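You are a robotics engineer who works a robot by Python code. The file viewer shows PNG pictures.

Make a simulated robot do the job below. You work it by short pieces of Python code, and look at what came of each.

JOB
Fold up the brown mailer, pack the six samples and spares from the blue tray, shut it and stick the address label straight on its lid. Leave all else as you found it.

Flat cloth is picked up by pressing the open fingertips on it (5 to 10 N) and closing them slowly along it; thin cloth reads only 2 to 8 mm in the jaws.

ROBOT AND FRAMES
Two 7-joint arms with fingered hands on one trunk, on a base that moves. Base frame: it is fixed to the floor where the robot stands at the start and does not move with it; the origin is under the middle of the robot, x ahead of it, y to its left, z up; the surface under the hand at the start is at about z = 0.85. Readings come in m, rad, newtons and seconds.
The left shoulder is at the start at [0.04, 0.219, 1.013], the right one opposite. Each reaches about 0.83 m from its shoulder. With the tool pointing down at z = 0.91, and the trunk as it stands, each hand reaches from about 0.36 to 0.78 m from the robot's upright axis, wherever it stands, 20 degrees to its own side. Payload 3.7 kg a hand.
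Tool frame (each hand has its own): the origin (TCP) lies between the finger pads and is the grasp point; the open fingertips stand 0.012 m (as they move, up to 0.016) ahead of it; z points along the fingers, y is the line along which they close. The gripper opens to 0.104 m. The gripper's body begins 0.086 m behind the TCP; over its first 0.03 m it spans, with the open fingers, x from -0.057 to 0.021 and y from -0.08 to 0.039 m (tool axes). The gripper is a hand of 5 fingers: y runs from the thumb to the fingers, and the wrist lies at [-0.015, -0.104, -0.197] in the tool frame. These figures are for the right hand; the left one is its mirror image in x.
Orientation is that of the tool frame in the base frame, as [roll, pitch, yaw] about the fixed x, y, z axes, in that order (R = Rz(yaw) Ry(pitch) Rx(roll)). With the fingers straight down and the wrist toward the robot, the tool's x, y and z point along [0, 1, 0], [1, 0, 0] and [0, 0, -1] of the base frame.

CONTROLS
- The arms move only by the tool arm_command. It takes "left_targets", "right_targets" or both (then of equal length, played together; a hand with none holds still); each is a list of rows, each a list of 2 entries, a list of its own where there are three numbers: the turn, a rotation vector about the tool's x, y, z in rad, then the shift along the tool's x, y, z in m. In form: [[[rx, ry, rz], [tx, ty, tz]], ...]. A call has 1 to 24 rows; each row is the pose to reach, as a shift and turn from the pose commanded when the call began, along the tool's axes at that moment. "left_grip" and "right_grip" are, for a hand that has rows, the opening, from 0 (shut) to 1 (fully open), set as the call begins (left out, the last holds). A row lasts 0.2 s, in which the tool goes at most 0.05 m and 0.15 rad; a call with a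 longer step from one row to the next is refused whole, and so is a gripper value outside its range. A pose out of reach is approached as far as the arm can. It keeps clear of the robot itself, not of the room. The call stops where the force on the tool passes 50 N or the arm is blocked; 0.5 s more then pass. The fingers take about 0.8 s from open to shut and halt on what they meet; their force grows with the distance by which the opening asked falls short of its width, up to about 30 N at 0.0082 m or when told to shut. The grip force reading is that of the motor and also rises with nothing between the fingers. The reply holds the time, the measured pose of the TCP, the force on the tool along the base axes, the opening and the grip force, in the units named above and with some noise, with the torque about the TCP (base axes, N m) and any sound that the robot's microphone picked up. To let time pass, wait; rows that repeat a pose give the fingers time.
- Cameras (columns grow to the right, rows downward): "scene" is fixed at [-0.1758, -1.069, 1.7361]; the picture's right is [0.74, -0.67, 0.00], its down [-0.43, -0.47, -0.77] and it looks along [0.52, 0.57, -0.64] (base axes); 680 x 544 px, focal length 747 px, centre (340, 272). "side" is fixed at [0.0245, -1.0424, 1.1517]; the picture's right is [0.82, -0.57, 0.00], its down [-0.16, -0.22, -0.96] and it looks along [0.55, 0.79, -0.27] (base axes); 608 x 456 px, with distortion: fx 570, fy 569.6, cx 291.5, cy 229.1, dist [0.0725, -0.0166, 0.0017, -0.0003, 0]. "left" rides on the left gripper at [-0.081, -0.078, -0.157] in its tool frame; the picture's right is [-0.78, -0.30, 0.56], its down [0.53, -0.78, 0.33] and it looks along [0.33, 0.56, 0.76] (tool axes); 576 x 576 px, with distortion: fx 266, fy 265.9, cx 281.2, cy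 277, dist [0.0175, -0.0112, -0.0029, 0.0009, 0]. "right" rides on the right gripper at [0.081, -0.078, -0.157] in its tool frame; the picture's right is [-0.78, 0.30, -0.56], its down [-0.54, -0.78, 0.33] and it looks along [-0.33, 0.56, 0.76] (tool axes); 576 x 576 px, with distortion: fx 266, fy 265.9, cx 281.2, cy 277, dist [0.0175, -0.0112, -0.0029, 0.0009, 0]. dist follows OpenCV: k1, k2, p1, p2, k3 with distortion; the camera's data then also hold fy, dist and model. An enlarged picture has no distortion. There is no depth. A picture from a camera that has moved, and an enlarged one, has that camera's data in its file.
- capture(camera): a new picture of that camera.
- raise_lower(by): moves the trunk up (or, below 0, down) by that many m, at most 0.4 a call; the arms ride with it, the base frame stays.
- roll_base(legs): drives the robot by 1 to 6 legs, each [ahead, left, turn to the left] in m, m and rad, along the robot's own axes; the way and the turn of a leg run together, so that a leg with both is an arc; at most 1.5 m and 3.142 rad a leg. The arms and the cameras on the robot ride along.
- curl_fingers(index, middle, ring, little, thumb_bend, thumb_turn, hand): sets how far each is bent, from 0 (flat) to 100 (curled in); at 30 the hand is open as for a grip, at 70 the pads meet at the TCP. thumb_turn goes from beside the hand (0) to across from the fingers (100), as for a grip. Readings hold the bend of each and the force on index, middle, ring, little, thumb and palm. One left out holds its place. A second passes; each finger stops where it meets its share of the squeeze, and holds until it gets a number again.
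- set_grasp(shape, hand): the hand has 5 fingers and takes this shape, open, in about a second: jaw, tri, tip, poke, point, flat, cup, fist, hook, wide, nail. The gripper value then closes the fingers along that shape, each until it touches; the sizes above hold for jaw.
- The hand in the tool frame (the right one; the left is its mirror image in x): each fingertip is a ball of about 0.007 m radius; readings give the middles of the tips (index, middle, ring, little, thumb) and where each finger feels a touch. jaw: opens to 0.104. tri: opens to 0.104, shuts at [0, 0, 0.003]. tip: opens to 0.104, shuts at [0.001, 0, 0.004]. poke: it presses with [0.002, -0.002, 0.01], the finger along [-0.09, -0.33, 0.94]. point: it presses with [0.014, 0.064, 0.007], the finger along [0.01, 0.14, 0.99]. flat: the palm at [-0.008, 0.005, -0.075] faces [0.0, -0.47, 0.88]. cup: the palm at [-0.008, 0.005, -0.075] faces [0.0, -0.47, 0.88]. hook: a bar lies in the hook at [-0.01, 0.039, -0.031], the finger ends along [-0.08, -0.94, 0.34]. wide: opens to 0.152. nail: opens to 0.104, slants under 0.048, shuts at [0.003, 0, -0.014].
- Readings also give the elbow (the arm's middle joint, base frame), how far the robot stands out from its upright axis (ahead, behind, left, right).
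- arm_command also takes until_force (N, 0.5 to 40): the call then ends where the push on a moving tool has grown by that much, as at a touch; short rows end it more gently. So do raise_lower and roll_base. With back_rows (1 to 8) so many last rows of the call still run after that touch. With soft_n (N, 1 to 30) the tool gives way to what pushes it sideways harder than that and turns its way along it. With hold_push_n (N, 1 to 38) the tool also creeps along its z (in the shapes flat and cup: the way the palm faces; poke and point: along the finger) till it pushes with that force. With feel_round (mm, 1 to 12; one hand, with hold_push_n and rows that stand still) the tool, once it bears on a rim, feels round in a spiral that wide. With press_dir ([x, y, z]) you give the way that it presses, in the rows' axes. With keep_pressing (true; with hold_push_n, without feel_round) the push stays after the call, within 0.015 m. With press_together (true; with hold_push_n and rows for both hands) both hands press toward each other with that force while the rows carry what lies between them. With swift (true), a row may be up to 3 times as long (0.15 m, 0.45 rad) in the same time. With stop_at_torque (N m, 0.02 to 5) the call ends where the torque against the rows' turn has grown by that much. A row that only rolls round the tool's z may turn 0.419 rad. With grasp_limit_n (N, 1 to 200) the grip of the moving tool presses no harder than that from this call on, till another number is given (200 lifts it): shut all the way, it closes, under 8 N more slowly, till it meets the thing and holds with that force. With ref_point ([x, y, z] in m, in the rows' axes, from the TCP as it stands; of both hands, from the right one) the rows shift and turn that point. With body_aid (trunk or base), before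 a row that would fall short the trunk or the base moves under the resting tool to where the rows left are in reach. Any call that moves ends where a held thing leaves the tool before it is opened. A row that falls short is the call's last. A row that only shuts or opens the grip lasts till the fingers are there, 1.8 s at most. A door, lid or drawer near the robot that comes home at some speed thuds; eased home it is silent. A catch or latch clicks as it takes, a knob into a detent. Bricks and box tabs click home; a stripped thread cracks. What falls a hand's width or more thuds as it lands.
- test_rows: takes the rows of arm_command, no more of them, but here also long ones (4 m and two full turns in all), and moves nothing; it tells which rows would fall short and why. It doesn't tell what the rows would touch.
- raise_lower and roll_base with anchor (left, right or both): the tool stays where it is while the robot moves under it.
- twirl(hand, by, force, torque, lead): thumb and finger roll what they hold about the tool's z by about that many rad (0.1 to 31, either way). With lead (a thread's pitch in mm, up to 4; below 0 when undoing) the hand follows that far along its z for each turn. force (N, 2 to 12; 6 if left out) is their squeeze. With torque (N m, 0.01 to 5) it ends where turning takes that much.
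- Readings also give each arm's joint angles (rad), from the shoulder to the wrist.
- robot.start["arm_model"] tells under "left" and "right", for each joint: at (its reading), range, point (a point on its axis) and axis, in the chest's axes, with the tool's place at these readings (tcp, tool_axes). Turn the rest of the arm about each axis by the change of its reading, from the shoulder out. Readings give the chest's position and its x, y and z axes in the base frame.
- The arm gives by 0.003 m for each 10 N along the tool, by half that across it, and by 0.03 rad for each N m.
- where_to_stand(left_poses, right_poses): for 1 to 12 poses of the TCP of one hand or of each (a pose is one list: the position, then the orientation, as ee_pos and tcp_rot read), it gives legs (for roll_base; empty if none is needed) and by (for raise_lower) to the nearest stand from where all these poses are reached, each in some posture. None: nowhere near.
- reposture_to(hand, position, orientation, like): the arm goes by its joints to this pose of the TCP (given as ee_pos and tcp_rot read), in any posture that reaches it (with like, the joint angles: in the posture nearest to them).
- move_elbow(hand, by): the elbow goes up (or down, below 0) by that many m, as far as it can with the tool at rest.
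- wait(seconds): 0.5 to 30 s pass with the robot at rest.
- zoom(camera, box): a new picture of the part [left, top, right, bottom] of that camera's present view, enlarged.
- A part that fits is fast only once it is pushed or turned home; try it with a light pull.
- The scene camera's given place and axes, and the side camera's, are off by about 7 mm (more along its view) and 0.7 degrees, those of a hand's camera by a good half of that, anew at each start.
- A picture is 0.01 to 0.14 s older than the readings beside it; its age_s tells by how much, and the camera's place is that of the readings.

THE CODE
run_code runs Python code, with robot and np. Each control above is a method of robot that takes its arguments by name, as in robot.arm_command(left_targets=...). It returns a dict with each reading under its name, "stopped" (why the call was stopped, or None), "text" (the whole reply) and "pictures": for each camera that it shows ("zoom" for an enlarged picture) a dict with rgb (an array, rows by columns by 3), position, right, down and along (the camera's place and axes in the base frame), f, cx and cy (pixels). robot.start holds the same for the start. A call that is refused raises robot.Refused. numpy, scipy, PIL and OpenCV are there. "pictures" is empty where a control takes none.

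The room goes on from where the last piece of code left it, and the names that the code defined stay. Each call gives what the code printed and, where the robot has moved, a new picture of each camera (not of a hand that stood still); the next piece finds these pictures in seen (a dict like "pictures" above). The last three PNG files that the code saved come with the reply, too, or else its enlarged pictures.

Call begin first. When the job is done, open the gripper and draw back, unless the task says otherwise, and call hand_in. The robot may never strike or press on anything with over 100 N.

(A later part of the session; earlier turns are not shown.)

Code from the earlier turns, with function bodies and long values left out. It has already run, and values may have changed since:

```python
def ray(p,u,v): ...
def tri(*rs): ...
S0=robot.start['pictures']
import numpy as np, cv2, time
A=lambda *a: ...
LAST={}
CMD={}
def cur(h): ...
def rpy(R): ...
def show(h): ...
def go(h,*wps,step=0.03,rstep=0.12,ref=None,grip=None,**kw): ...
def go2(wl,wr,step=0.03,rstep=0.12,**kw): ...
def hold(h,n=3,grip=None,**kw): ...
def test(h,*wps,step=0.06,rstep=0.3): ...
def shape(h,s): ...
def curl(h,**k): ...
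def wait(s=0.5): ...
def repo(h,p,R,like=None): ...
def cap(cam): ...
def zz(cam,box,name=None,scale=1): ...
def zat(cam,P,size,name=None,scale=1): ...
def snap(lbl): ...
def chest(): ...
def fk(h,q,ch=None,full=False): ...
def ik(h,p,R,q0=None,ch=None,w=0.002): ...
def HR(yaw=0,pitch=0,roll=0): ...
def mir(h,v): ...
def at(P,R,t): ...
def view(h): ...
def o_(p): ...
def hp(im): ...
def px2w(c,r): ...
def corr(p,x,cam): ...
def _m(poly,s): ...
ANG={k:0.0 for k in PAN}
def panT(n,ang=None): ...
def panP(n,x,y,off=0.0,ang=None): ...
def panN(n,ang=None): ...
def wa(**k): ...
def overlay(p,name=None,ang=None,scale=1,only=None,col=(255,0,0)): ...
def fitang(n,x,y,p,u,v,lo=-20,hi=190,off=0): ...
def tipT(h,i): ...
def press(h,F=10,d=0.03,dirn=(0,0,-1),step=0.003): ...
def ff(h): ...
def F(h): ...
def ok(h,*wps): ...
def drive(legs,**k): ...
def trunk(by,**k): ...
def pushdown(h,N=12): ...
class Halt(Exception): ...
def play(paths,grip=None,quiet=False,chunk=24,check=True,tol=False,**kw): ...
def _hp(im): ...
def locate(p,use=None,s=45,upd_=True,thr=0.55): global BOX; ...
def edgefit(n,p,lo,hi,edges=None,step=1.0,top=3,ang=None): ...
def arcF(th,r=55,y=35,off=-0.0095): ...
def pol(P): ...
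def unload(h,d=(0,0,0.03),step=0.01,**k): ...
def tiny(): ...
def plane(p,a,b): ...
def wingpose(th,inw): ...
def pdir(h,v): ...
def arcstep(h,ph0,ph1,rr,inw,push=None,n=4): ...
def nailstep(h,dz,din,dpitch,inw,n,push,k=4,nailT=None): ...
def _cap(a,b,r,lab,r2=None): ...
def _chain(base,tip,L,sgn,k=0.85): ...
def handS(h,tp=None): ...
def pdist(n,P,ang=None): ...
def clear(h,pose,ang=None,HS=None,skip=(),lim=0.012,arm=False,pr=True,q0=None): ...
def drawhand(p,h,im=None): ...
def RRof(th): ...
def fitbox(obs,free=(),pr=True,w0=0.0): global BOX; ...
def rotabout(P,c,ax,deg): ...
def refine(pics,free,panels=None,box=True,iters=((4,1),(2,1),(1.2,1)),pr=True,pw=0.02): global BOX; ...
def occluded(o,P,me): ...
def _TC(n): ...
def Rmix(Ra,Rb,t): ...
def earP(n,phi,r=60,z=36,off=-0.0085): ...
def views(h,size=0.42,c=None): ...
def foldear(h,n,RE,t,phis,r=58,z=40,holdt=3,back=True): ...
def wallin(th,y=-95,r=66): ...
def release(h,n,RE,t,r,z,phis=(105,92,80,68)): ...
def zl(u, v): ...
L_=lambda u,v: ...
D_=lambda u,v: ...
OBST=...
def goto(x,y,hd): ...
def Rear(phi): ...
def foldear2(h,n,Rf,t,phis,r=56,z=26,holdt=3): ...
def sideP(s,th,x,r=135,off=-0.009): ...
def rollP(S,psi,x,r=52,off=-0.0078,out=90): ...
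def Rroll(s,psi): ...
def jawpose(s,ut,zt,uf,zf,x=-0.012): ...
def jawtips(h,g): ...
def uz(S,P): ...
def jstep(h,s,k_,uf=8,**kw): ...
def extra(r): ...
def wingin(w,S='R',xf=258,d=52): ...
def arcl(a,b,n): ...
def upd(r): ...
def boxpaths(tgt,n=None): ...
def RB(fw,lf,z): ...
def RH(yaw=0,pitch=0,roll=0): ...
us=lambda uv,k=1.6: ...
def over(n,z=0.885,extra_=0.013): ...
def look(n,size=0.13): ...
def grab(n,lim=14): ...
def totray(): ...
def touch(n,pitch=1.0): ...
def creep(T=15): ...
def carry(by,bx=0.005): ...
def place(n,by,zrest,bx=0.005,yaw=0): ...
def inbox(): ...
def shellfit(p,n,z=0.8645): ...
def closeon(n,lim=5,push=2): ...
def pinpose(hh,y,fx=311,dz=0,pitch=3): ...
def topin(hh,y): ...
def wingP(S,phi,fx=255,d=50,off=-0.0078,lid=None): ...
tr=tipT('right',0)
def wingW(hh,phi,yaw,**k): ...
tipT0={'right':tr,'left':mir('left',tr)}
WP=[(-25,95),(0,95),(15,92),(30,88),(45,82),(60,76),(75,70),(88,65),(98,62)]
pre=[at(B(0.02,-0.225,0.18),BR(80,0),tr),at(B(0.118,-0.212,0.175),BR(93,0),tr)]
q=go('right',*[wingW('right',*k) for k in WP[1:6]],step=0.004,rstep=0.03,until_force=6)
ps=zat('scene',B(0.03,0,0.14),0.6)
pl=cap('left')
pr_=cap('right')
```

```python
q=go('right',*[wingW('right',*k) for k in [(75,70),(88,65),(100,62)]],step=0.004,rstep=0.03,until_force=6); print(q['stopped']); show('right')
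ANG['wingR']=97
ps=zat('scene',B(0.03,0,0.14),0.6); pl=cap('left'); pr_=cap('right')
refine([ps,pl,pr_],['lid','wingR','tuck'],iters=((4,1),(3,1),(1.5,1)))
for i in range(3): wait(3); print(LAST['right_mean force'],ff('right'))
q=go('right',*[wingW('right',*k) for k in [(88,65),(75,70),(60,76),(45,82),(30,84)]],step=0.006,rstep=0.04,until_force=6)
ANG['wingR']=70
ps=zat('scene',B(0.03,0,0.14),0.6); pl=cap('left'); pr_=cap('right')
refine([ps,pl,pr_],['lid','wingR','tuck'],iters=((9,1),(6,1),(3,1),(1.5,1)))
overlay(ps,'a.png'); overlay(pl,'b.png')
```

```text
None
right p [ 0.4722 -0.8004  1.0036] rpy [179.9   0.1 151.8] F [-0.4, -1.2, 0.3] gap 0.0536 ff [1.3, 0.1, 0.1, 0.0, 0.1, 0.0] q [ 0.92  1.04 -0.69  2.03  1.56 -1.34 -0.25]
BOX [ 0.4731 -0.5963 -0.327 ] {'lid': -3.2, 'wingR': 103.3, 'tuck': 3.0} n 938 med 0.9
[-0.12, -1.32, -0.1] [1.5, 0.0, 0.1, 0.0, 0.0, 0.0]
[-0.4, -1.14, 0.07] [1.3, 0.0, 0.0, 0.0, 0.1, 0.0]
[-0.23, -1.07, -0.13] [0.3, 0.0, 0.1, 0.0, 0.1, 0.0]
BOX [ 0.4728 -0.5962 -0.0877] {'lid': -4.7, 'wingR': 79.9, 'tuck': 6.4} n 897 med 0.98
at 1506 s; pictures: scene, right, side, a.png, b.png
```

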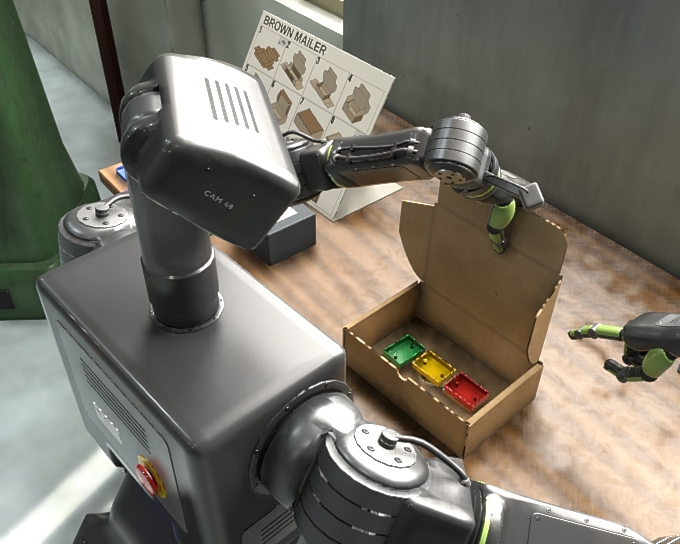

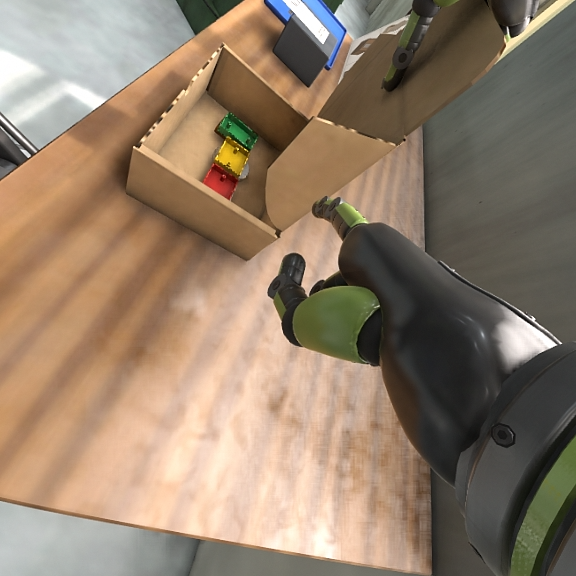

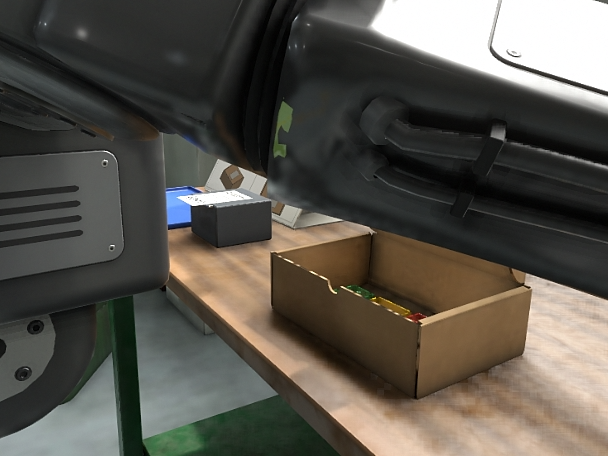

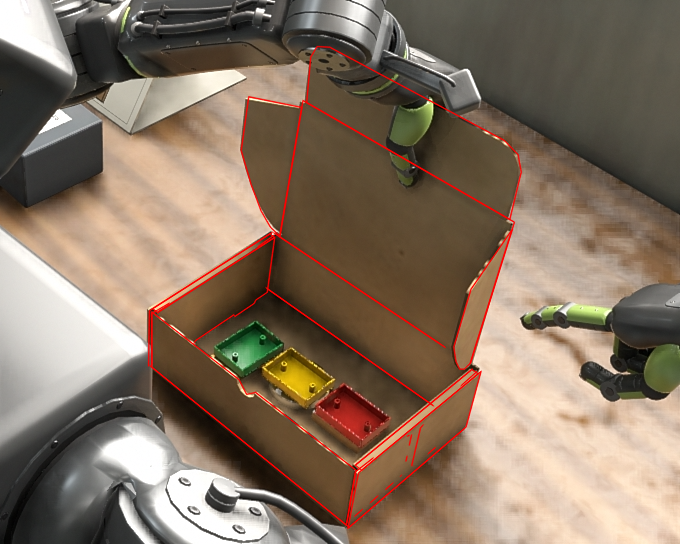

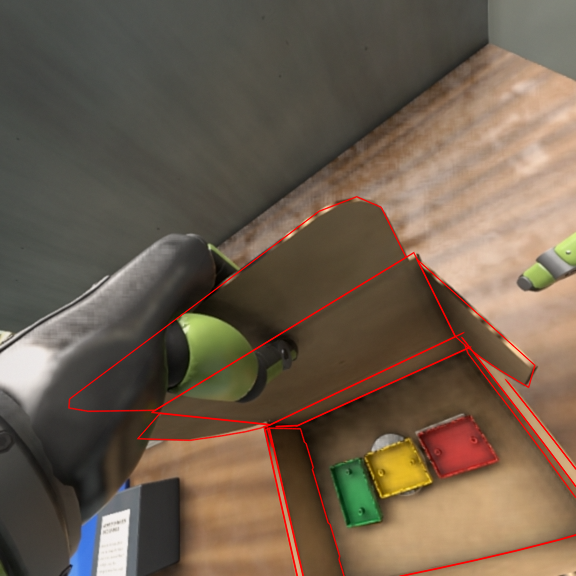

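```python
print(tipT('right',0),LAST['right_bend'])
def unpin(hh):
    s=1 if hh=='left' else -1
    unload(hh,(0,0,0.002),step=0.001); show(hh)
    hold(hh,4,grip=0.5,grasp_limit_n=200,tol=True)
    p,R=cur(hh); q=go(hh,(p+A(0,0,0.025),R),step=0.005,until_force=3)
    p,R=cur(hh); q=go(hh,(A(p[0],B(0,s*0.25,0)[1],p[2]),R),step=0.012)
unpin('left')
go('right',at(B(0.05,-0.22,0.24),BR(60,0),tr),step=0.02)
shape('right','jaw')
go('left',(B(0.0,0.28,0.24),BR(-50,5)),step=0.03)
ps=zat('scene',B(0.03,0,0.14),0.6); pl=cap('left'); pr_=cap('right')
refine([ps,pl,pr_],['lid','wingL','wingR','tuck'],iters=((4,1),(3,1),(1.5,1)))
def topin(hh,y,dz=0.026):
    s=1 if hh=='left' else -1
    wps=[pinpose(hh,s*0.24,dz=dz),pinpose(hh,s*0.13,dz=dz),pinpose(hh,y,dz=dz),pinpose(hh,y,dz=0.002)]
    HS=handS(hh,jawtips(hh,0.5))
    for w in wps: clear(hh,w,HS=HS,arm=True,lim=0.025)
    go(hh,wps[0],grip=0.5,grasp_limit_n=200,step=0.025)
    q=go(hh,*wps[1:3],step=0.005,until_force=3); 
    if q['stopped']: raise Halt('bump')
    q=go(hh,wps[3],step=0.004,until_force=3); show(hh)
topin('right',0.015)
zat('scene',B(0.09,0,0.24),0.35,'a.png')
```

```text
[ 0.0119  0.0964 -0.0253] [1.0, 100.0, 100.0, 100.0, 99.0, 87.0]
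left p [ 0.5671 -0.6108  1.0822] rpy [176.8   0.3  89.3] F [-0.2, 1.5, 7.6] gap 0.0 ff [12.2, 5.3, 2.1, 0.7, 20.3, 0.0] q [ 1.46  0.2  -1.13  1.7   0.78 -1.81  1.2 ]
BOX [ 0.4737 -0.5951 -0.0258] {'lid': -4.8, 'wingL': -0.7, 'wingR': 79.3, 'tuck': 7.5} n 1195 med 1.23
[] ikerr 0.0000 q [ 1.23  0.81 -0.69  1.91  0.96 -1.77  0.74]
[] ikerr 0.0001 q [ 1.31  0.52 -0.81  1.89  0.83 -1.89  0.93]
[(24, 'tuck', 'thumb_tip')] ikerr 0.0001 q [ 1.41  0.14 -0.98  1.67  0.7  -1.93  1.09]
[(3, 'tuck', 'palm'), (24, 'lid', 'thumb_tip')] ikerr 0.0001 q [ 1.35  0.14 -0.98  1.69  0.64 -1.92  1.09]
right p [ 0.5676 -0.5792  1.0847] rpy [177.2   0.2  90.2] F [0.4, -0.3, 0.6] gap 0.052 ff [0.0, 0.1, 0.0, 0.0, 0.0, 0.0] q [ 1.57  0.23 -1.23  1.69  0.9  -1.76  1.27]
at 1541 s; pictures: scene, right, left, side, a.png
```

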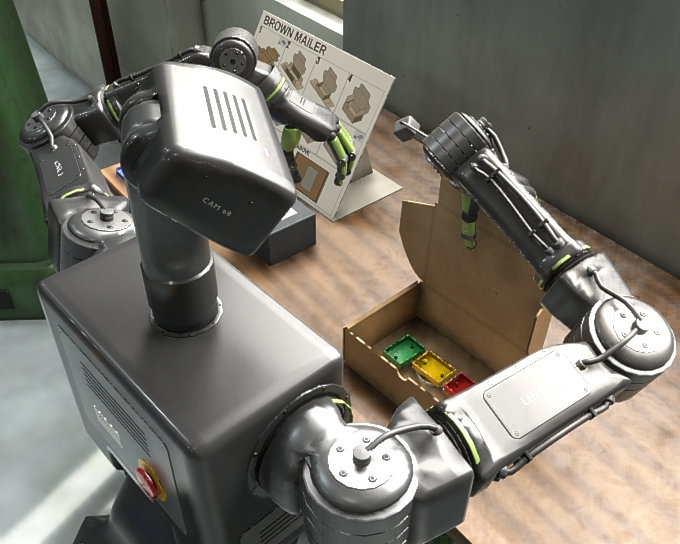

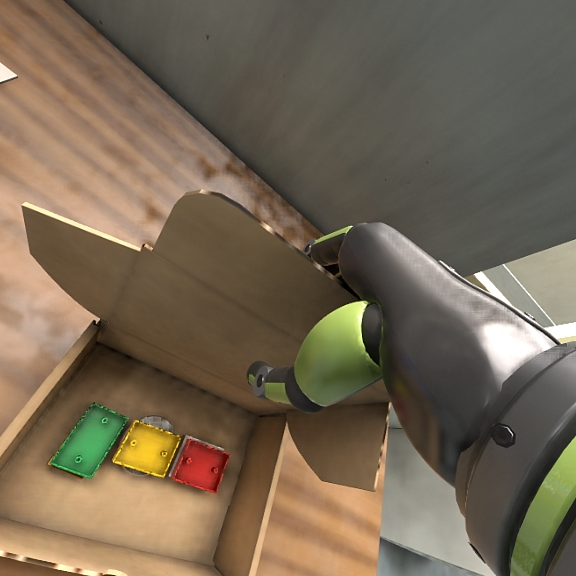

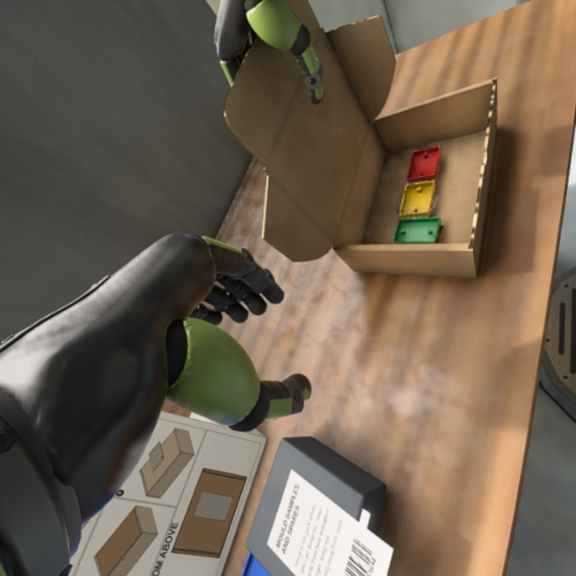

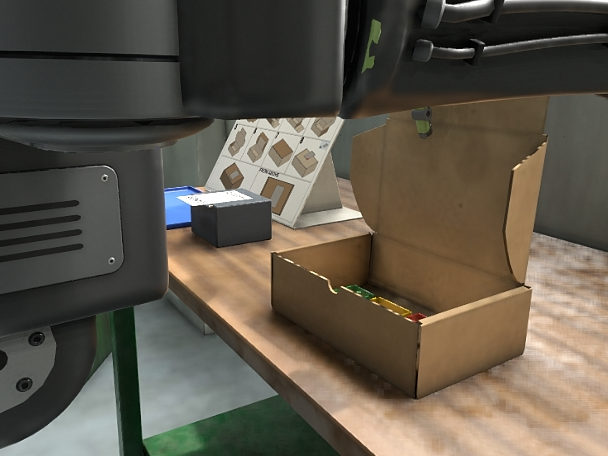

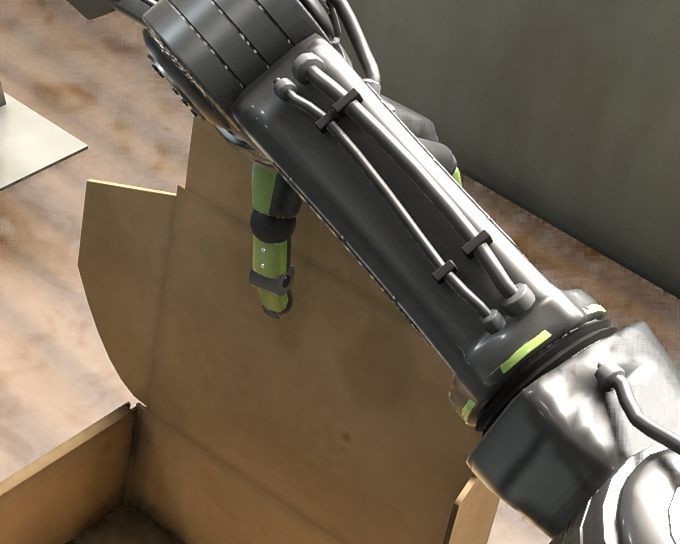

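```python
hold('right',7,grip=0,grasp_limit_n=20); pushdown('right',12)
def straight(hh):
    shape(hh,'point')
    for i in range(4):
        curl(hh,index=0)
        if LAST[hh+'_bend'][0]<=1: break
    wait(0.5); tipT0[hh]=tipT(hh,0); print(hh,tipT0[hh],LAST[hh+'_bend'])
straight('left'); tl_=tipT0['left']
ps=zat('scene',B(0.03,0,0.14),0.6); pl=cap('left'); pr_=cap('right'); pd=zat('side',B(0.03,0,0.14),0.6)
refine([ps,pl,pr_,pd],['lid','wingL','wingR','tuck'],iters=((3,1),(1.5,1)))
pre=[at(B(0.02,0.225,0.18),BR(-80,0),tl_),at(B(0.116,0.21,0.175),BR(-93,0),tl_)]
for w in pre: clear('left',w,arm=True,lim=0.06)
for phi,yaw in WP[:3]:
    w=wingW('left',phi,yaw); print(phi,toB(w[0]+w[1]@tl_).round(3),end=' '); clear('left',w,ang=wa(wingL=max(phi,-3)),skip=('index',),arm=True,lim=0.06)
print(ok('left',*pre,*[wingW('left',*k) for k in WP]))
sc=cap('scene'); sd=cap('side'); print('card top right corner',tri(ray(sc,393,76),ray(fixp(S0['side'],'side') if 'side' in S0 else sd,359,87)))
tiny()
```

```text
right p [ 0.5674 -0.579   1.0847] rpy [176.8  -0.1  90.2] F [0.1, -1.3, 12.9] gap 0.0 ff [13.7, 4.1, 4.8, 1.4, 24.1, 0.1] q [ 1.56  0.24 -1.23  1.69  0.89 -1.75  1.27]
left [-0.0113  0.0957 -0.0249] [0.0, 100.0, 100.0, 100.0, 100.0, 87.0]
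BOX [ 0.4738 -0.5956 -0.0103] {'lid': -3.0, 'wingL': -1.6, 'wingR': 78.9, 'tuck': 4.3} n 1203 med 0.99
[] ikerr 0.0000 q [ 1.17  1.19 -0.95  1.63  1.97 -1.47 -0.98]
[(-7, 'obst3', 'wrist'), (33, 'wingL', 'index_tip')] ikerr 0.0001 q [ 1.4   0.69 -1.03  0.87  1.84 -1.73 -1.41]
-25 [0.115 0.157 0.174] [(28, 'obst3', 'wrist'), (41, 'wingL', 'thumb_tip')] ikerr 0.0001 q [ 1.38  0.64 -1.05  0.95  1.84 -1.68 -1.32]
0 [0.094 0.165 0.175] [(27, 'obst3', 'wrist'), (43, 'wingL', 'thumb_tip')] ikerr 0.0001 q [ 1.35  0.72 -1.03  1.09  1.86 -1.67 -1.27]
15 [0.081 0.165 0.175] [(37, 'obst3', 'wrist'), (45, 'wingL', 'thumb_tip')] ikerr 0.0001 q [ 1.31  0.8  -1.02  1.24  1.88 -1.62 -1.17]
True
card top right corner (array([ 0.7814, -0.1789,  1.1127]), [np.float64(0.000940057241343307), np.float64(0.0009400572413431565)])
at 1550 s; pictures: scene, right, side, z.png
```

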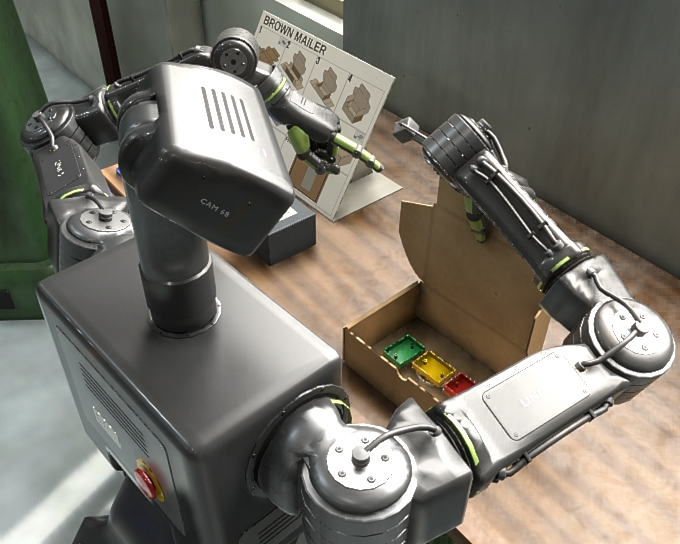

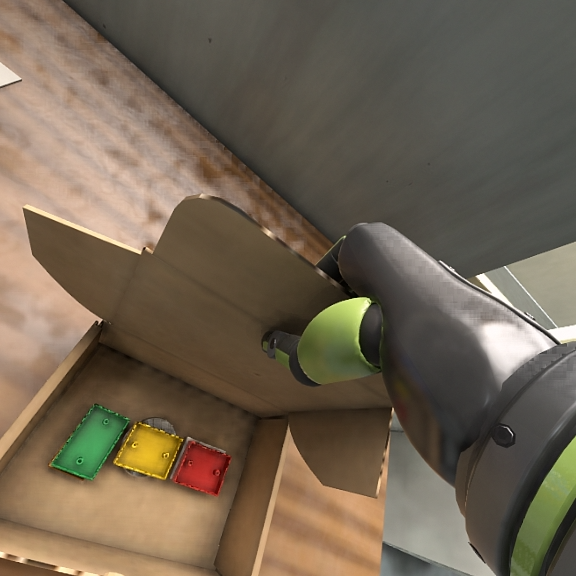

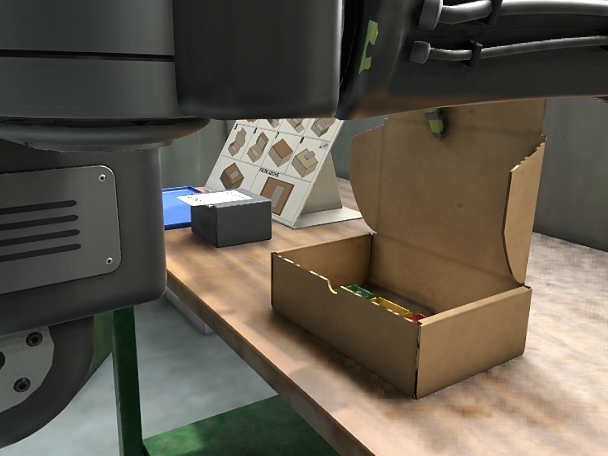

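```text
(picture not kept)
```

```python
OBST=OBST[:2]+[(A(0.625,-0.188,0.85),A(0.85,0.32,0.91)),(A(0.66,-0.188,0.85),A(0.85,0.32,0.98)),(A(0.70,-0.185,0.85),A(0.85,0.32,1.05)),(A(0.74,-0.185,0.85),A(0.85,0.32,1.125))]
clear('left',pre[1],arm=True,lim=0.08)
go('left',*pre,step=0.02)
q=go('left',wingW('left',-25,95),wingW('left',-8,95),step=0.005,until_force=3); print(q['stopped'])
if not q['stopped']:
    q=go('left',*[wingW('left',*k) for k in WP[1:8]+[(98,62)]],step=0.004,rstep=0.03,until_force=6); print(q['stopped']); show('left'); show('right')
ANG['wingL']=99
ps=zat('scene',B(0.03,0,0.14),0.6); pl=cap('left'); pr_=cap('right'); pd=zat('side',B(0.03,0,0.14),0.6)
refine([ps,pl,pr_,pd],['lid','wingL','tuck'],iters=((6,1),(3,1),(1.5,1)))
overlay(pr_,'b.png')
if not q['stopped']:
    wait(5)
    q=go('left',*[wingW('left',*k) for k in [(88,65),(75,70),(60,76),(45,82),(30,84)]],step=0.006,rstep=0.04,until_force=6)
    ANG['wingL']=78
    ps=zat('scene',B(0.03,0,0.14),0.6); pl=cap('left'); pr_=cap('right'); pd=zat('side',B(0.03,0,0.14),0.6)
    refine([ps,pl,pr_,pd],['lid','wingL','wingR','tuck'],iters=((6,1),(3,1),(1.5,1)))
    overlay(pr_,'a.png')
```

```text
[(33, 'wingL', 'index_tip'), (79, 'obst5', 'wrist')] ikerr 0.0001 q [ 1.4   0.69 -1.03  0.87  1.84 -1.73 -1.41]
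None
None
left p [ 0.4748 -0.3898  1.0036] rpy [179.9   0.1  27.7] F [-1.2, 1.7, -0.5] gap 0.0519 ff [1.5, 0.2, 0.0, 0.1, 0.0, 0.0] q [ 1.23  1.12 -1.04  2.    1.69 -1.2  -0.27]
right p [ 0.5664 -0.5777  1.0821] rpy [176.9  -0.1  90.7] F [0.3, 0.5, 11.6] gap 0.0 ff [10.4, 6.1, 1.1, 5.2, 22.1, 0.0] q [ 1.56  0.24 -1.23  1.69  0.9  -1.75  1.26]
BOX [ 0.4732 -0.595   0.1126] {'lid': -4.5, 'wingL': 99.3, 'tuck': 7.2} n 1187 med 1.03
BOX [ 0.473  -0.5941 -0.3086] {'lid': -4.2, 'wingL': 77.6, 'wingR': 77.9, 'tuck': 6.8} n 1168 med 0.86
at 1575 s; pictures: scene, left, side, b.png, a.png
```

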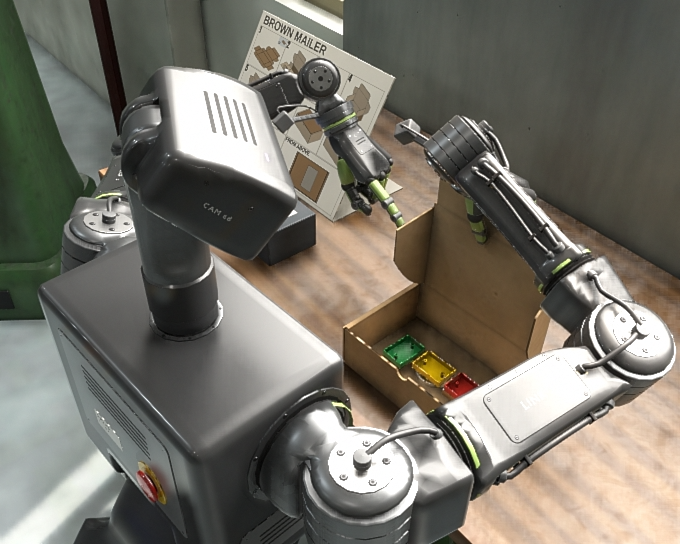

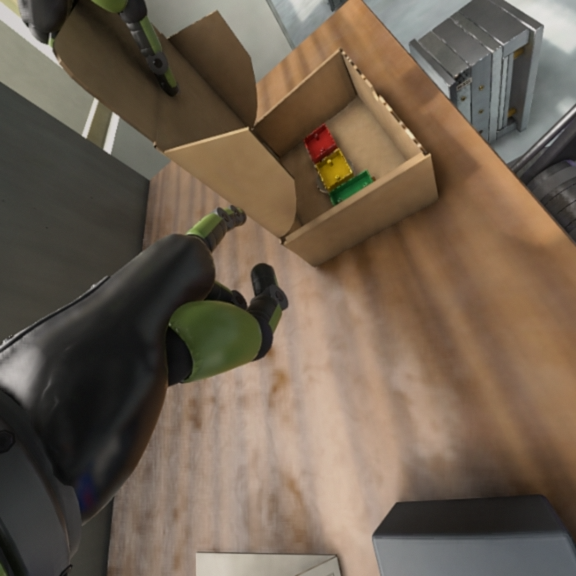

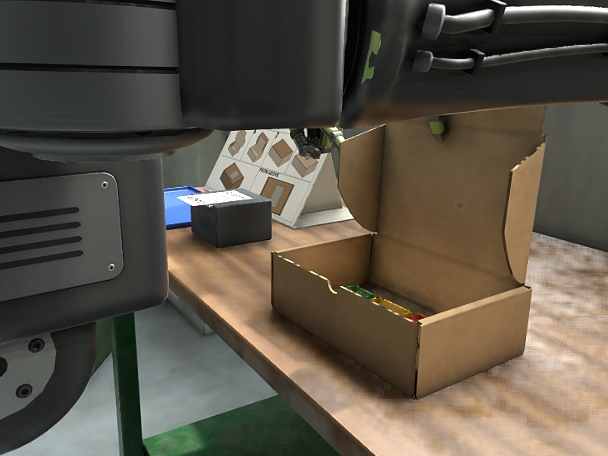

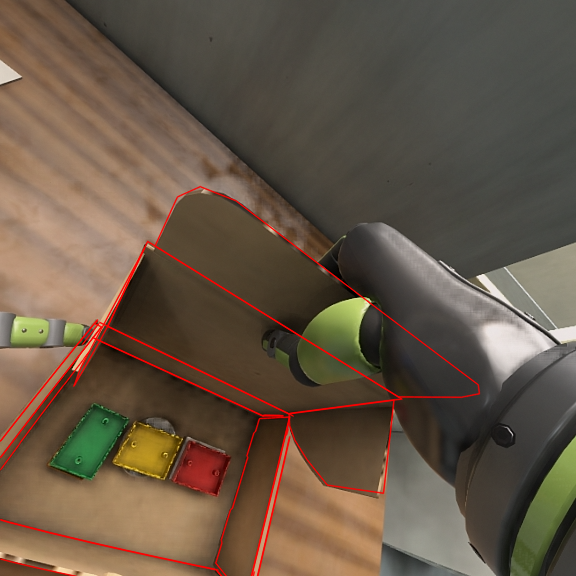

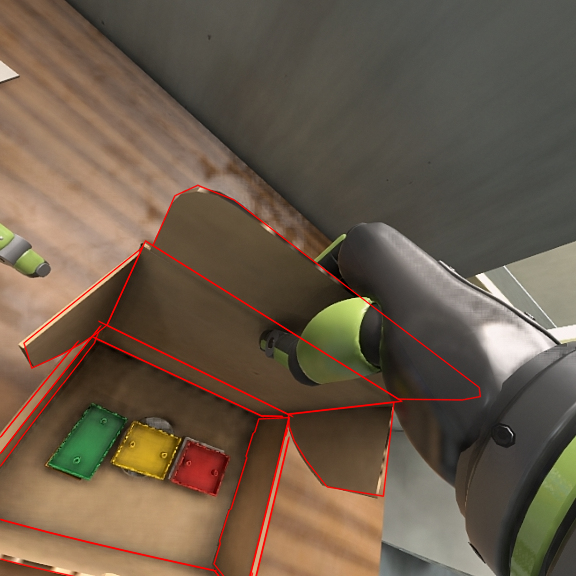

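```python
go('left',at(B(0.03,0.235,0.17),BR(-70,0),tl_),step=0.015)
unload('right',(0,0,0.004),step=0.001); show('right')
hold('right',4,grip=0.35,grasp_limit_n=200,tol=True)
def tuckpose(phi,lid,pitch,y=-0.002,fx=366,dn=0):
    R=BR(0,pitch); return (panP('tuck',fx,y*1000,0,wa(tuck=phi,lid=lid))-A(0,0,dn)-R@A(0,0,0.003),R)
ps=zat('scene',B(0.03,0,0.16),0.6); pl=cap('left'); pr_=cap('right'); pd=zat('side',B(0.03,0,0.14),0.6)
refine([ps,pl,pr_,pd],['lid','wingL','wingR','tuck'],iters=((3,1),(1.5,1)))
TP=[(ANG['tuck'],20,0),(15,30,0.002),(25,40,0.003),(35,48,0.003),(50,58,0.002),(65,66,0.001),(80,74,0),(92,80,0),(102,85,0)]
HS=handS('right',jawtips('right',0.02)); q0=None
for phi,pt,dn in TP:
    w=tuckpose(phi,ANG['lid'],pt,dn=dn); print(round(phi),toB(w[0]).round(3),end=' '); clear('right',w,ang=wa(tuck=phi),HS=HS,skip=('index_tip','middle_tip','ring_tip','thumb_tip','little_tip'),arm=True,lim=0.03)
print(ok('right',*[tuckpose(phi,ANG['lid'],pt,dn=dn) for phi,pt,dn in TP]))
overlay(pl,'a.png')
```

```text
right p [ 0.5682 -0.5793  1.0821] rpy [177.2  -0.1  90.7] F [-0.7, -1.7, 6.3] gap 0.0 ff [10.3, 5.3, 1.4, 5.1, 22.6, 0.1] q [ 1.56  0.24 -1.23  1.69  0.9  -1.75  1.26]
BOX [ 0.4732 -0.5948 -0.0703] {'lid': -5.1, 'wingL': 77.3, 'wingR': 79.0, 'tuck': 9.0} n 1209 med 0.95
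9 [ 0.091 -0.002  0.288] [(10, 'tuck', 'little')] ikerr 0.0000 q [ 1.62  0.32 -1.24  1.92  0.71 -1.79  1.35]
15 [ 0.086 -0.002  0.285] [(7, 'tuck', 'little')] ikerr 0.0000 q [ 1.6   0.34 -1.32  2.05  0.51 -1.81  1.43]
25 [ 0.077 -0.002  0.282] [(6, 'tuck', 'little')] ikerr 0.0000 q [ 1.58  0.35 -1.42  2.16  0.29 -1.85  1.51]
35 [ 0.069 -0.002  0.278] [(6, 'tuck', 'little')] ikerr 0.0000 q [ 1.56  0.34 -1.53  2.22  0.1  -1.89  1.57]
50 [ 0.058 -0.002  0.271] [(9, 'tuck', 'little')] ikerr 0.0000 q [ 1.53  0.32 -1.68  2.26 -0.18 -1.96  1.61]
65 [ 0.05  -0.002  0.261] [(12, 'tuck', 'little')] ikerr 0.0001 q [ 1.38  0.32 -1.71  2.25 -0.5  -1.96  1.52]
80 [ 0.045 -0.002  0.25 ] [(15, 'tuck', 'little')] ikerr 0.0001 q [ 1.31  0.31 -1.81  2.2  -0.74 -1.96  1.54]
92 [ 0.043 -0.002  0.239] [(15, 'tuck', 'thumb')] ikerr 0.0001 q [ 1.28  0.31 -1.88  2.14 -0.9  -1.96  1.57]
102 [ 0.043 -0.002  0.23 ] [(13, 'tuck', 'thumb')] ikerr 0.0001 q [ 1.25  0.3  -1.93  2.07 -1.02 -1.96  1.61]
True
at 1580 s; pictures: scene, right, left, side, a.png
```

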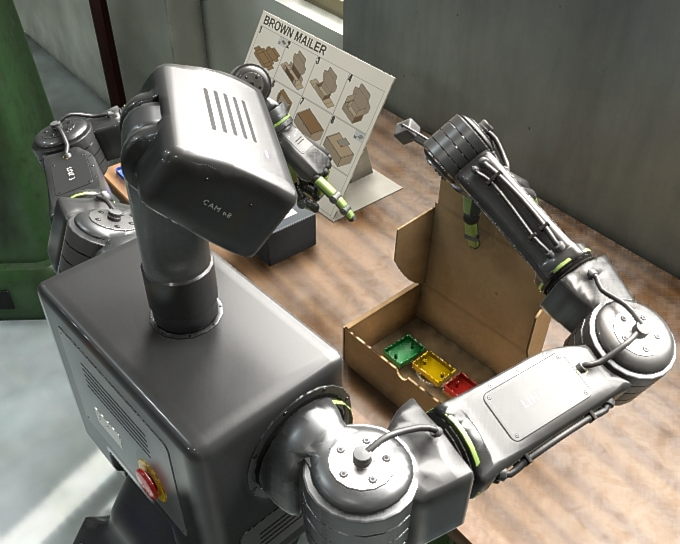

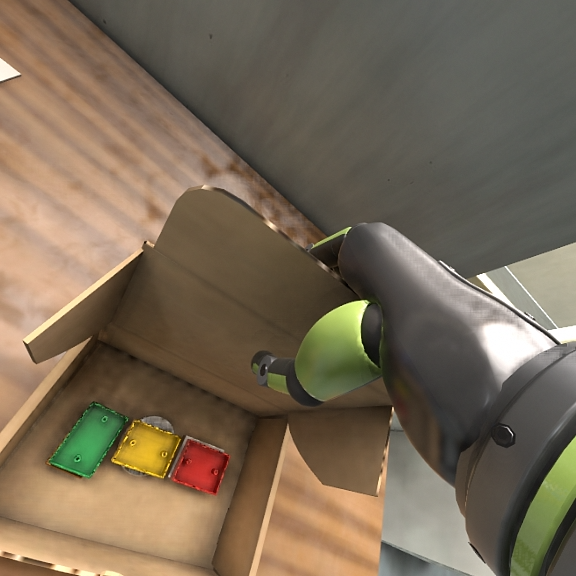

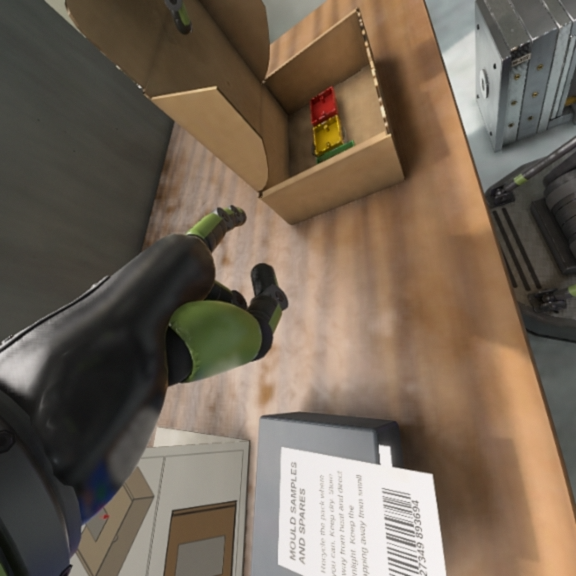

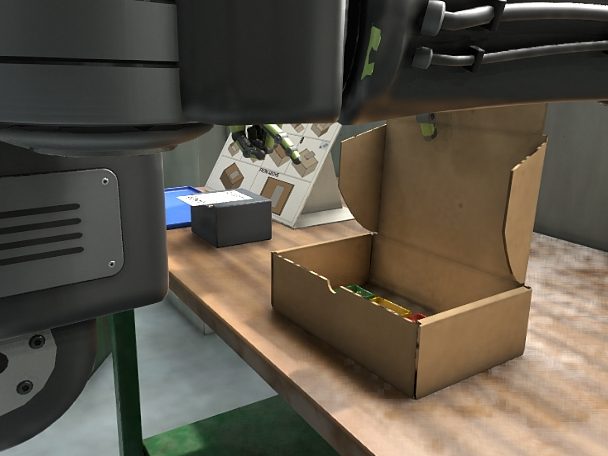

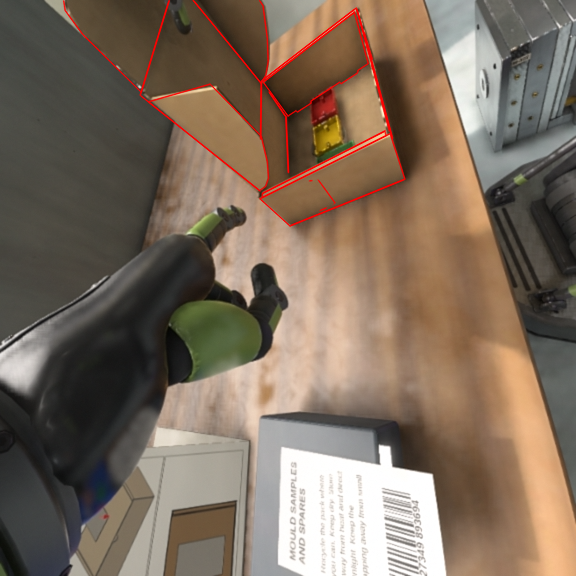

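```python
L0=ANG['lid']
go('left',at(B(0.04,0.24,0.22),BR(-72,25),tl_),step=0.02)
q=go('right',tuckpose(ANG['tuck'],L0,8),step=0.005,until_force=3); print(q['stopped'])
drive([[-0.04,0,0]],anchor='right'); CMD.pop('left',None)
go('right',tuckpose(ANG['tuck'],L0,15),step=0.005,rstep=0.05,until_force=3)
hold('right',7,grip=0,grasp_limit_n=20); show('right')
def look3(free,it=((6,1),(3,1),(1.5,1)),c=None):
    global ps,pl,pr_,pd
    c=B(0.02,0,0.15) if c is None else c
    ps=zat('scene',c,0.6); pl=cap('left'); pr_=cap('right'); pd=zat('side',c,0.6)
    refine([ps,pl,pr_,pd],free,iters=it)
for phi,pt,dn in TP[1:4]:
    q=go('right',tuckpose(phi,L0,pt,dn=dn),step=0.003,rstep=0.04,until_force=12,quiet=True); print(phi,F('right'),ff('right'),q['stopped'])
    if q['stopped']: break
ANG['tuck']=phi; look3(['lid','tuck']); overlay(pl,'a.png'); overlay(ps,'b.png')
```

```text
None
base [0.0092, -0.5964, 0.009] None 
right p [ 0.5633 -0.5978  1.1375] rpy [165.2   0.1  90.1] F [0.2, -0.3, 0.0] gap 0.0 ff [10.5, 2.5, 4.0, 1.0, 18.3, 0.0] q [ 1.62  0.28 -1.21  1.71  0.77 -1.71  1.21]
15 [-1.3 -1.4  3.1] [12.1, 2.2, 4.2, 3.7, 22.3, 0.0] None
25 [-1.6 -1.1  7.7] [13.5, 2.3, 4.0, 2.7, 21.0, 0.0] None
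35 [-2.  -1.9  7. ] [8.7, 3.0, 5.6, 3.8, 18.6, 0.0] None
BOX [ 0.4724 -0.5947 -1.4679] {'lid': -7.0, 'tuck': 44.0} n 1043 med 1.08
at 1594 s; pictures: scene, right, left, side, a.png, b.png
```

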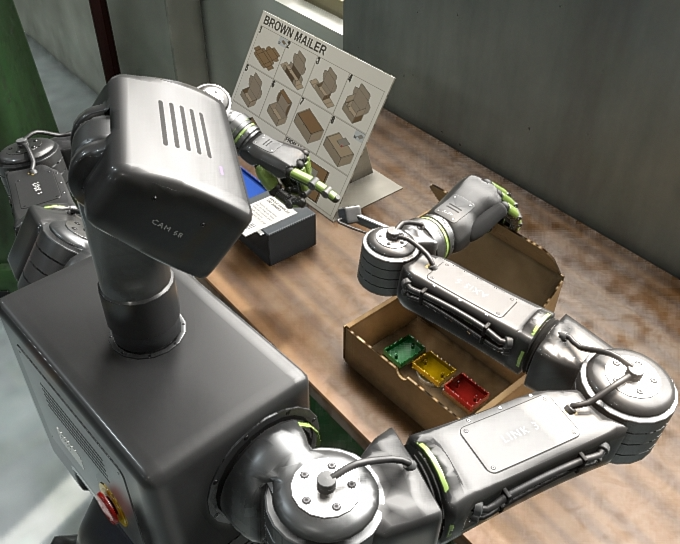

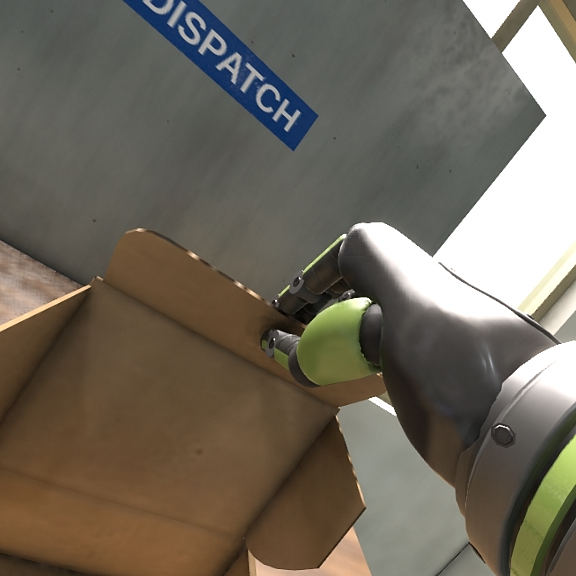

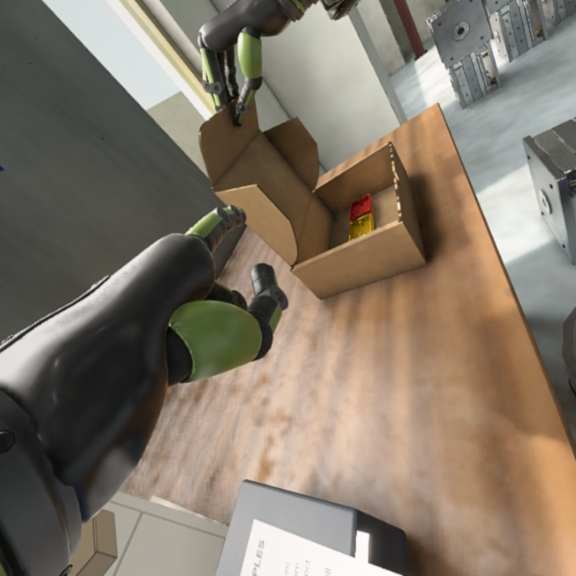

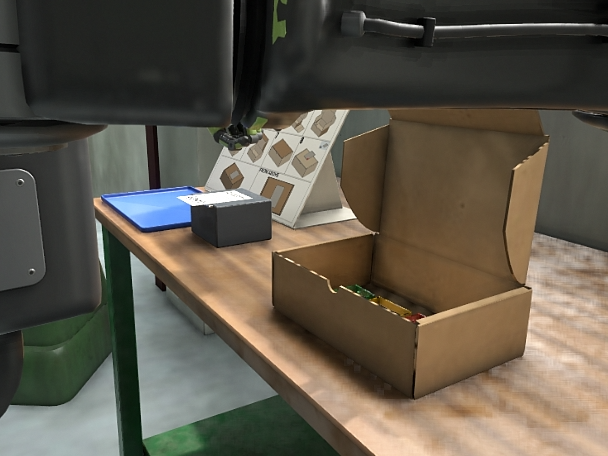

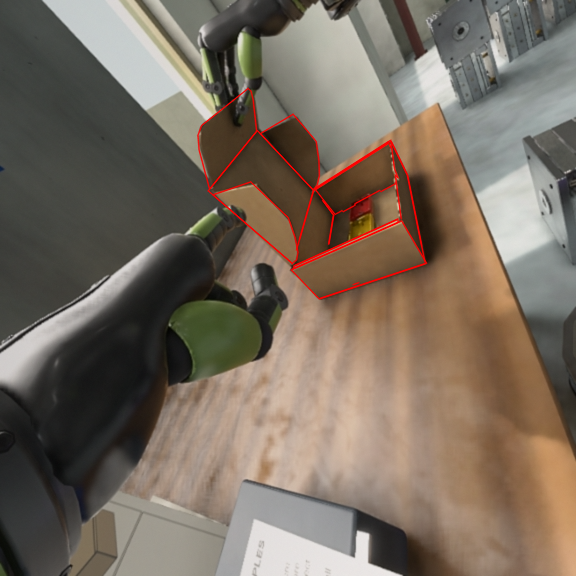

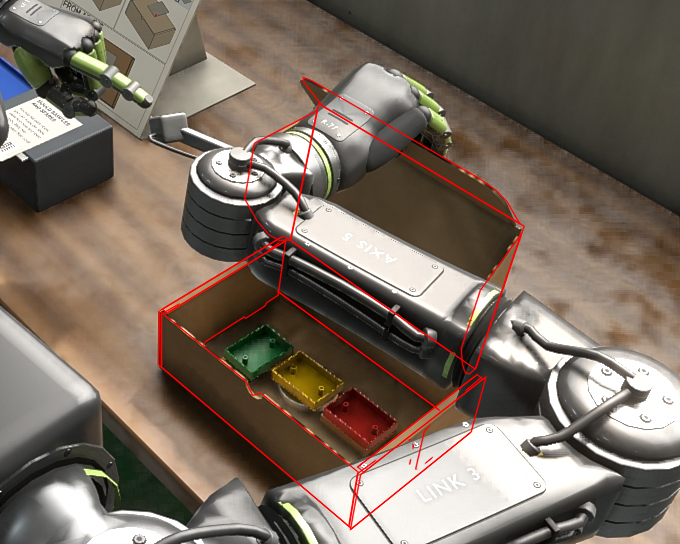

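```python
TP2=[(52,58,0.0),(65,66,0.0),(80,73,0),(90,78,0),(98,82,0)]
HS=handS('right')
for phi,pt,dn in TP2: clear('right',tuckpose(phi,-6,pt,dn=dn),ang=wa(tuck=phi),HS=HS,skip=('index','middle','ring','thumb','little'),arm=True,lim=0.07)
for phi,pt,dn in TP2:
    q=go('right',tuckpose(phi,-6,pt,dn=dn),step=0.003,rstep=0.04,until_force=10,quiet=True); print(phi,F('right'),ff('right'),q['stopped'],np.round(LAST['right_elbow'],3))
    if q['stopped']: break
ANG['tuck']=phi; look3(['lid','tuck']); overlay(pl,'a.png'); overlay(pd,'b.png')
```

```text
[(45, 'tuck', 'thenar')] ikerr 0.0000 q [ 1.49  0.34 -1.63  2.13 -0.2  -1.83  1.59]
[(43, 'tuck', 'thenar')] ikerr 0.0000 q [ 1.46  0.32 -1.76  2.12 -0.4  -1.87  1.64]
[(41, 'tuck', 'thenar')] ikerr 0.0000 q [ 1.43  0.3  -1.87  2.08 -0.58 -1.92  1.7 ]
[(39, 'tuck', 'thenar')] ikerr 0.0000 q [ 1.41  0.28 -1.94  2.03 -0.69 -1.95  1.74]
[(38, 'tuck', 'thenar'), (64, 'front', 'wrist')] ikerr 0.0000 q [ 1.38  0.27 -1.98  1.98 -0.79 -1.96  1.76]
52 [-0.5  0.   7.2] [8.6, 3.6, 5.7, 3.6, 18.3, 0.0] None [ 0.354 -0.898  1.154]
65 [-1.5  0.3  4.7] [8.0, 4.1, 5.9, 2.8, 16.8, 0.0] None [ 0.354 -0.895  1.143]
80 [-1.6  0.3  6.4] [9.3, 4.5, 6.0, 1.2, 16.0, 0.0] None [ 0.343 -0.9    1.095]
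90 [0.3 1.5 4.9] [10.4, 5.6, 4.3, 0.7, 15.9, 0.1] None [ 0.334 -0.896  1.066]
98 [-1.   1.5  6.6] [14.6, 5.1, 2.8, 0.0, 16.2, 0.1] None [ 0.323 -0.899  1.042]
BOX [ 0.4735 -0.5954 -0.9638] {'lid': -4.9, 'tuck': 99.8} n 1015 med 1.13
at 1601 s; pictures: scene, right, side, a.png, b.png
```

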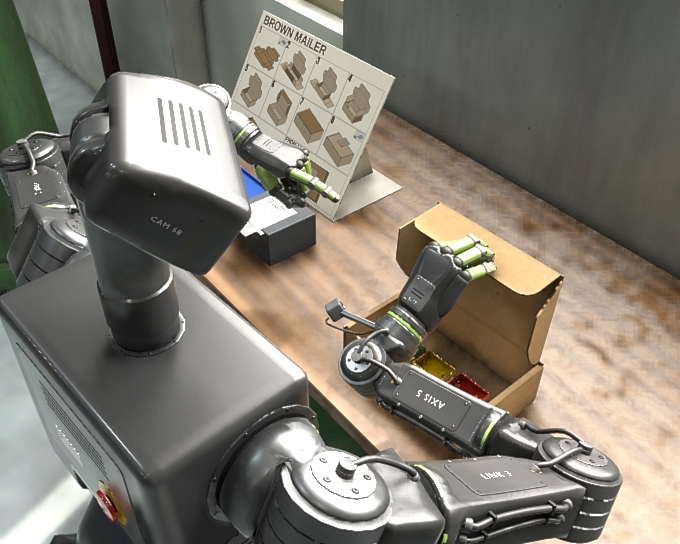

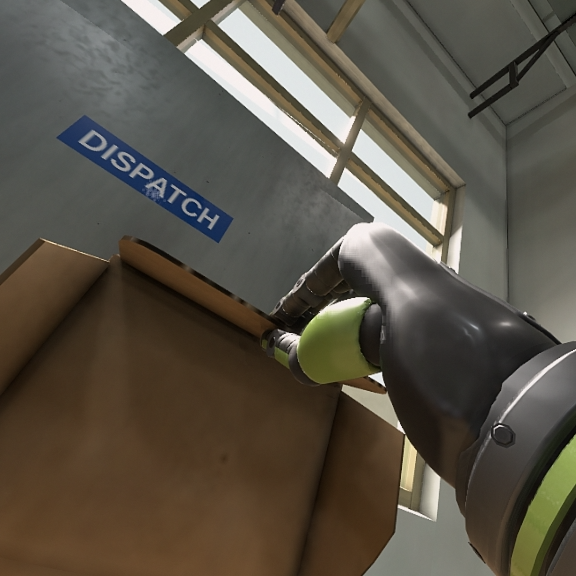

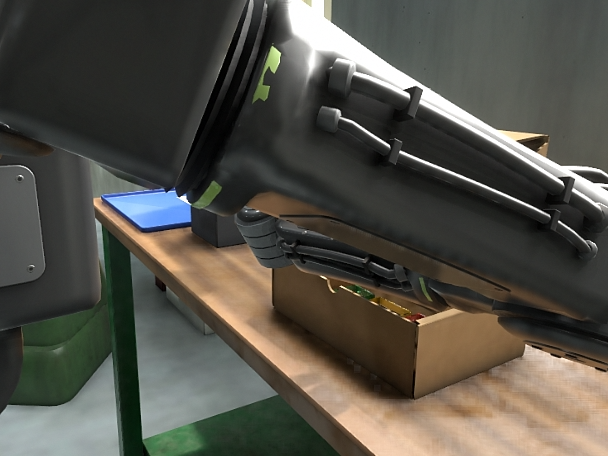

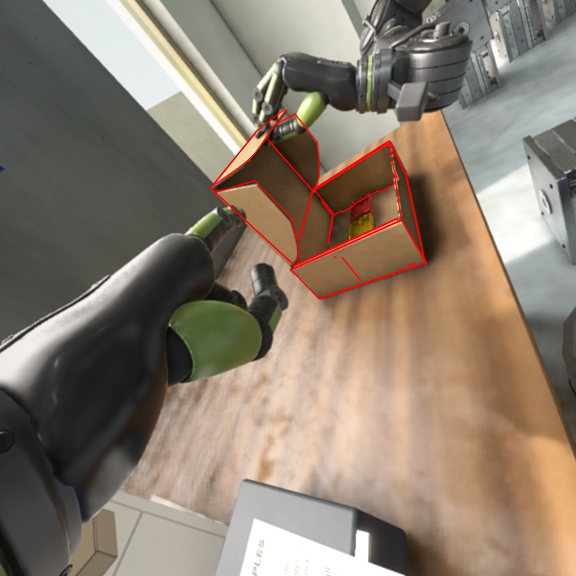

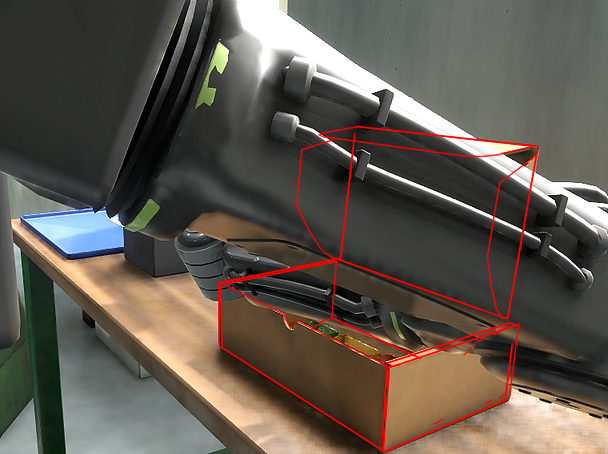

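```python
wait(3); print(LAST['right_mean force'])
for phi,pt in ((90,77),(82,72),(76,68)):
    q=go('right',tuckpose(phi,-5,pt),step=0.003,rstep=0.04,until_force=10,quiet=True); print(phi,F('right'))
hold('right',5,grip=0.4,grasp_limit_n=200,tol=True)
p,R=cur('right'); go('right',(p+R@A(0,0,-0.055),R),step=0.005,until_force=3)
go('right',(B(-0.05,-0.12,0.26),BR(25,40)),(B(-0.04,-0.24,0.2),BR(45,5)),step=0.025,rstep=0.1)
ANG['tuck']=77; look3(['lid','tuck','wingL','wingR']); overlay(pl,'a.png'); overlay(ps,'b.png')
```

```text
[-0.75, -1.76, 5.17]
90 [ 0.  -0.4  3.6]
82 [ 0.5 -0.2  1.9]
76 [0.7 0.1 2.4]
Traceback (most recent call last):
  File "code154", line 6, in <module>
    go('right',(B(-0.05,-0.12,0.26),BR(25,40)),(B(-0.04,-0.24,0.2),BR(45,5)),step=0.025,rstep=0.1)
    ~~^^^^^^^^^^^^^^^^^^^^^^^^^^^^^^^^^^^^^^^^^^^^^^^^^^^^^^^^^^^^^^^^^^^^^^^^^^^^^^^^^^^^^^^^^^^^
Halt: not moved: right hand would fall short: row 3, 4, 5, 6, 7, 8, 9, 10, 11, 12, 13, 14, 15 (row 3: joint 4 at its end (1 is at the shoulder); short by 0.008 m and 0.035 rad; another posture of the arm reaches the last pose; with body_aid the robot looks for a place from which the rows are in reach)
at 1611 s; pictures: scene, right, side
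```

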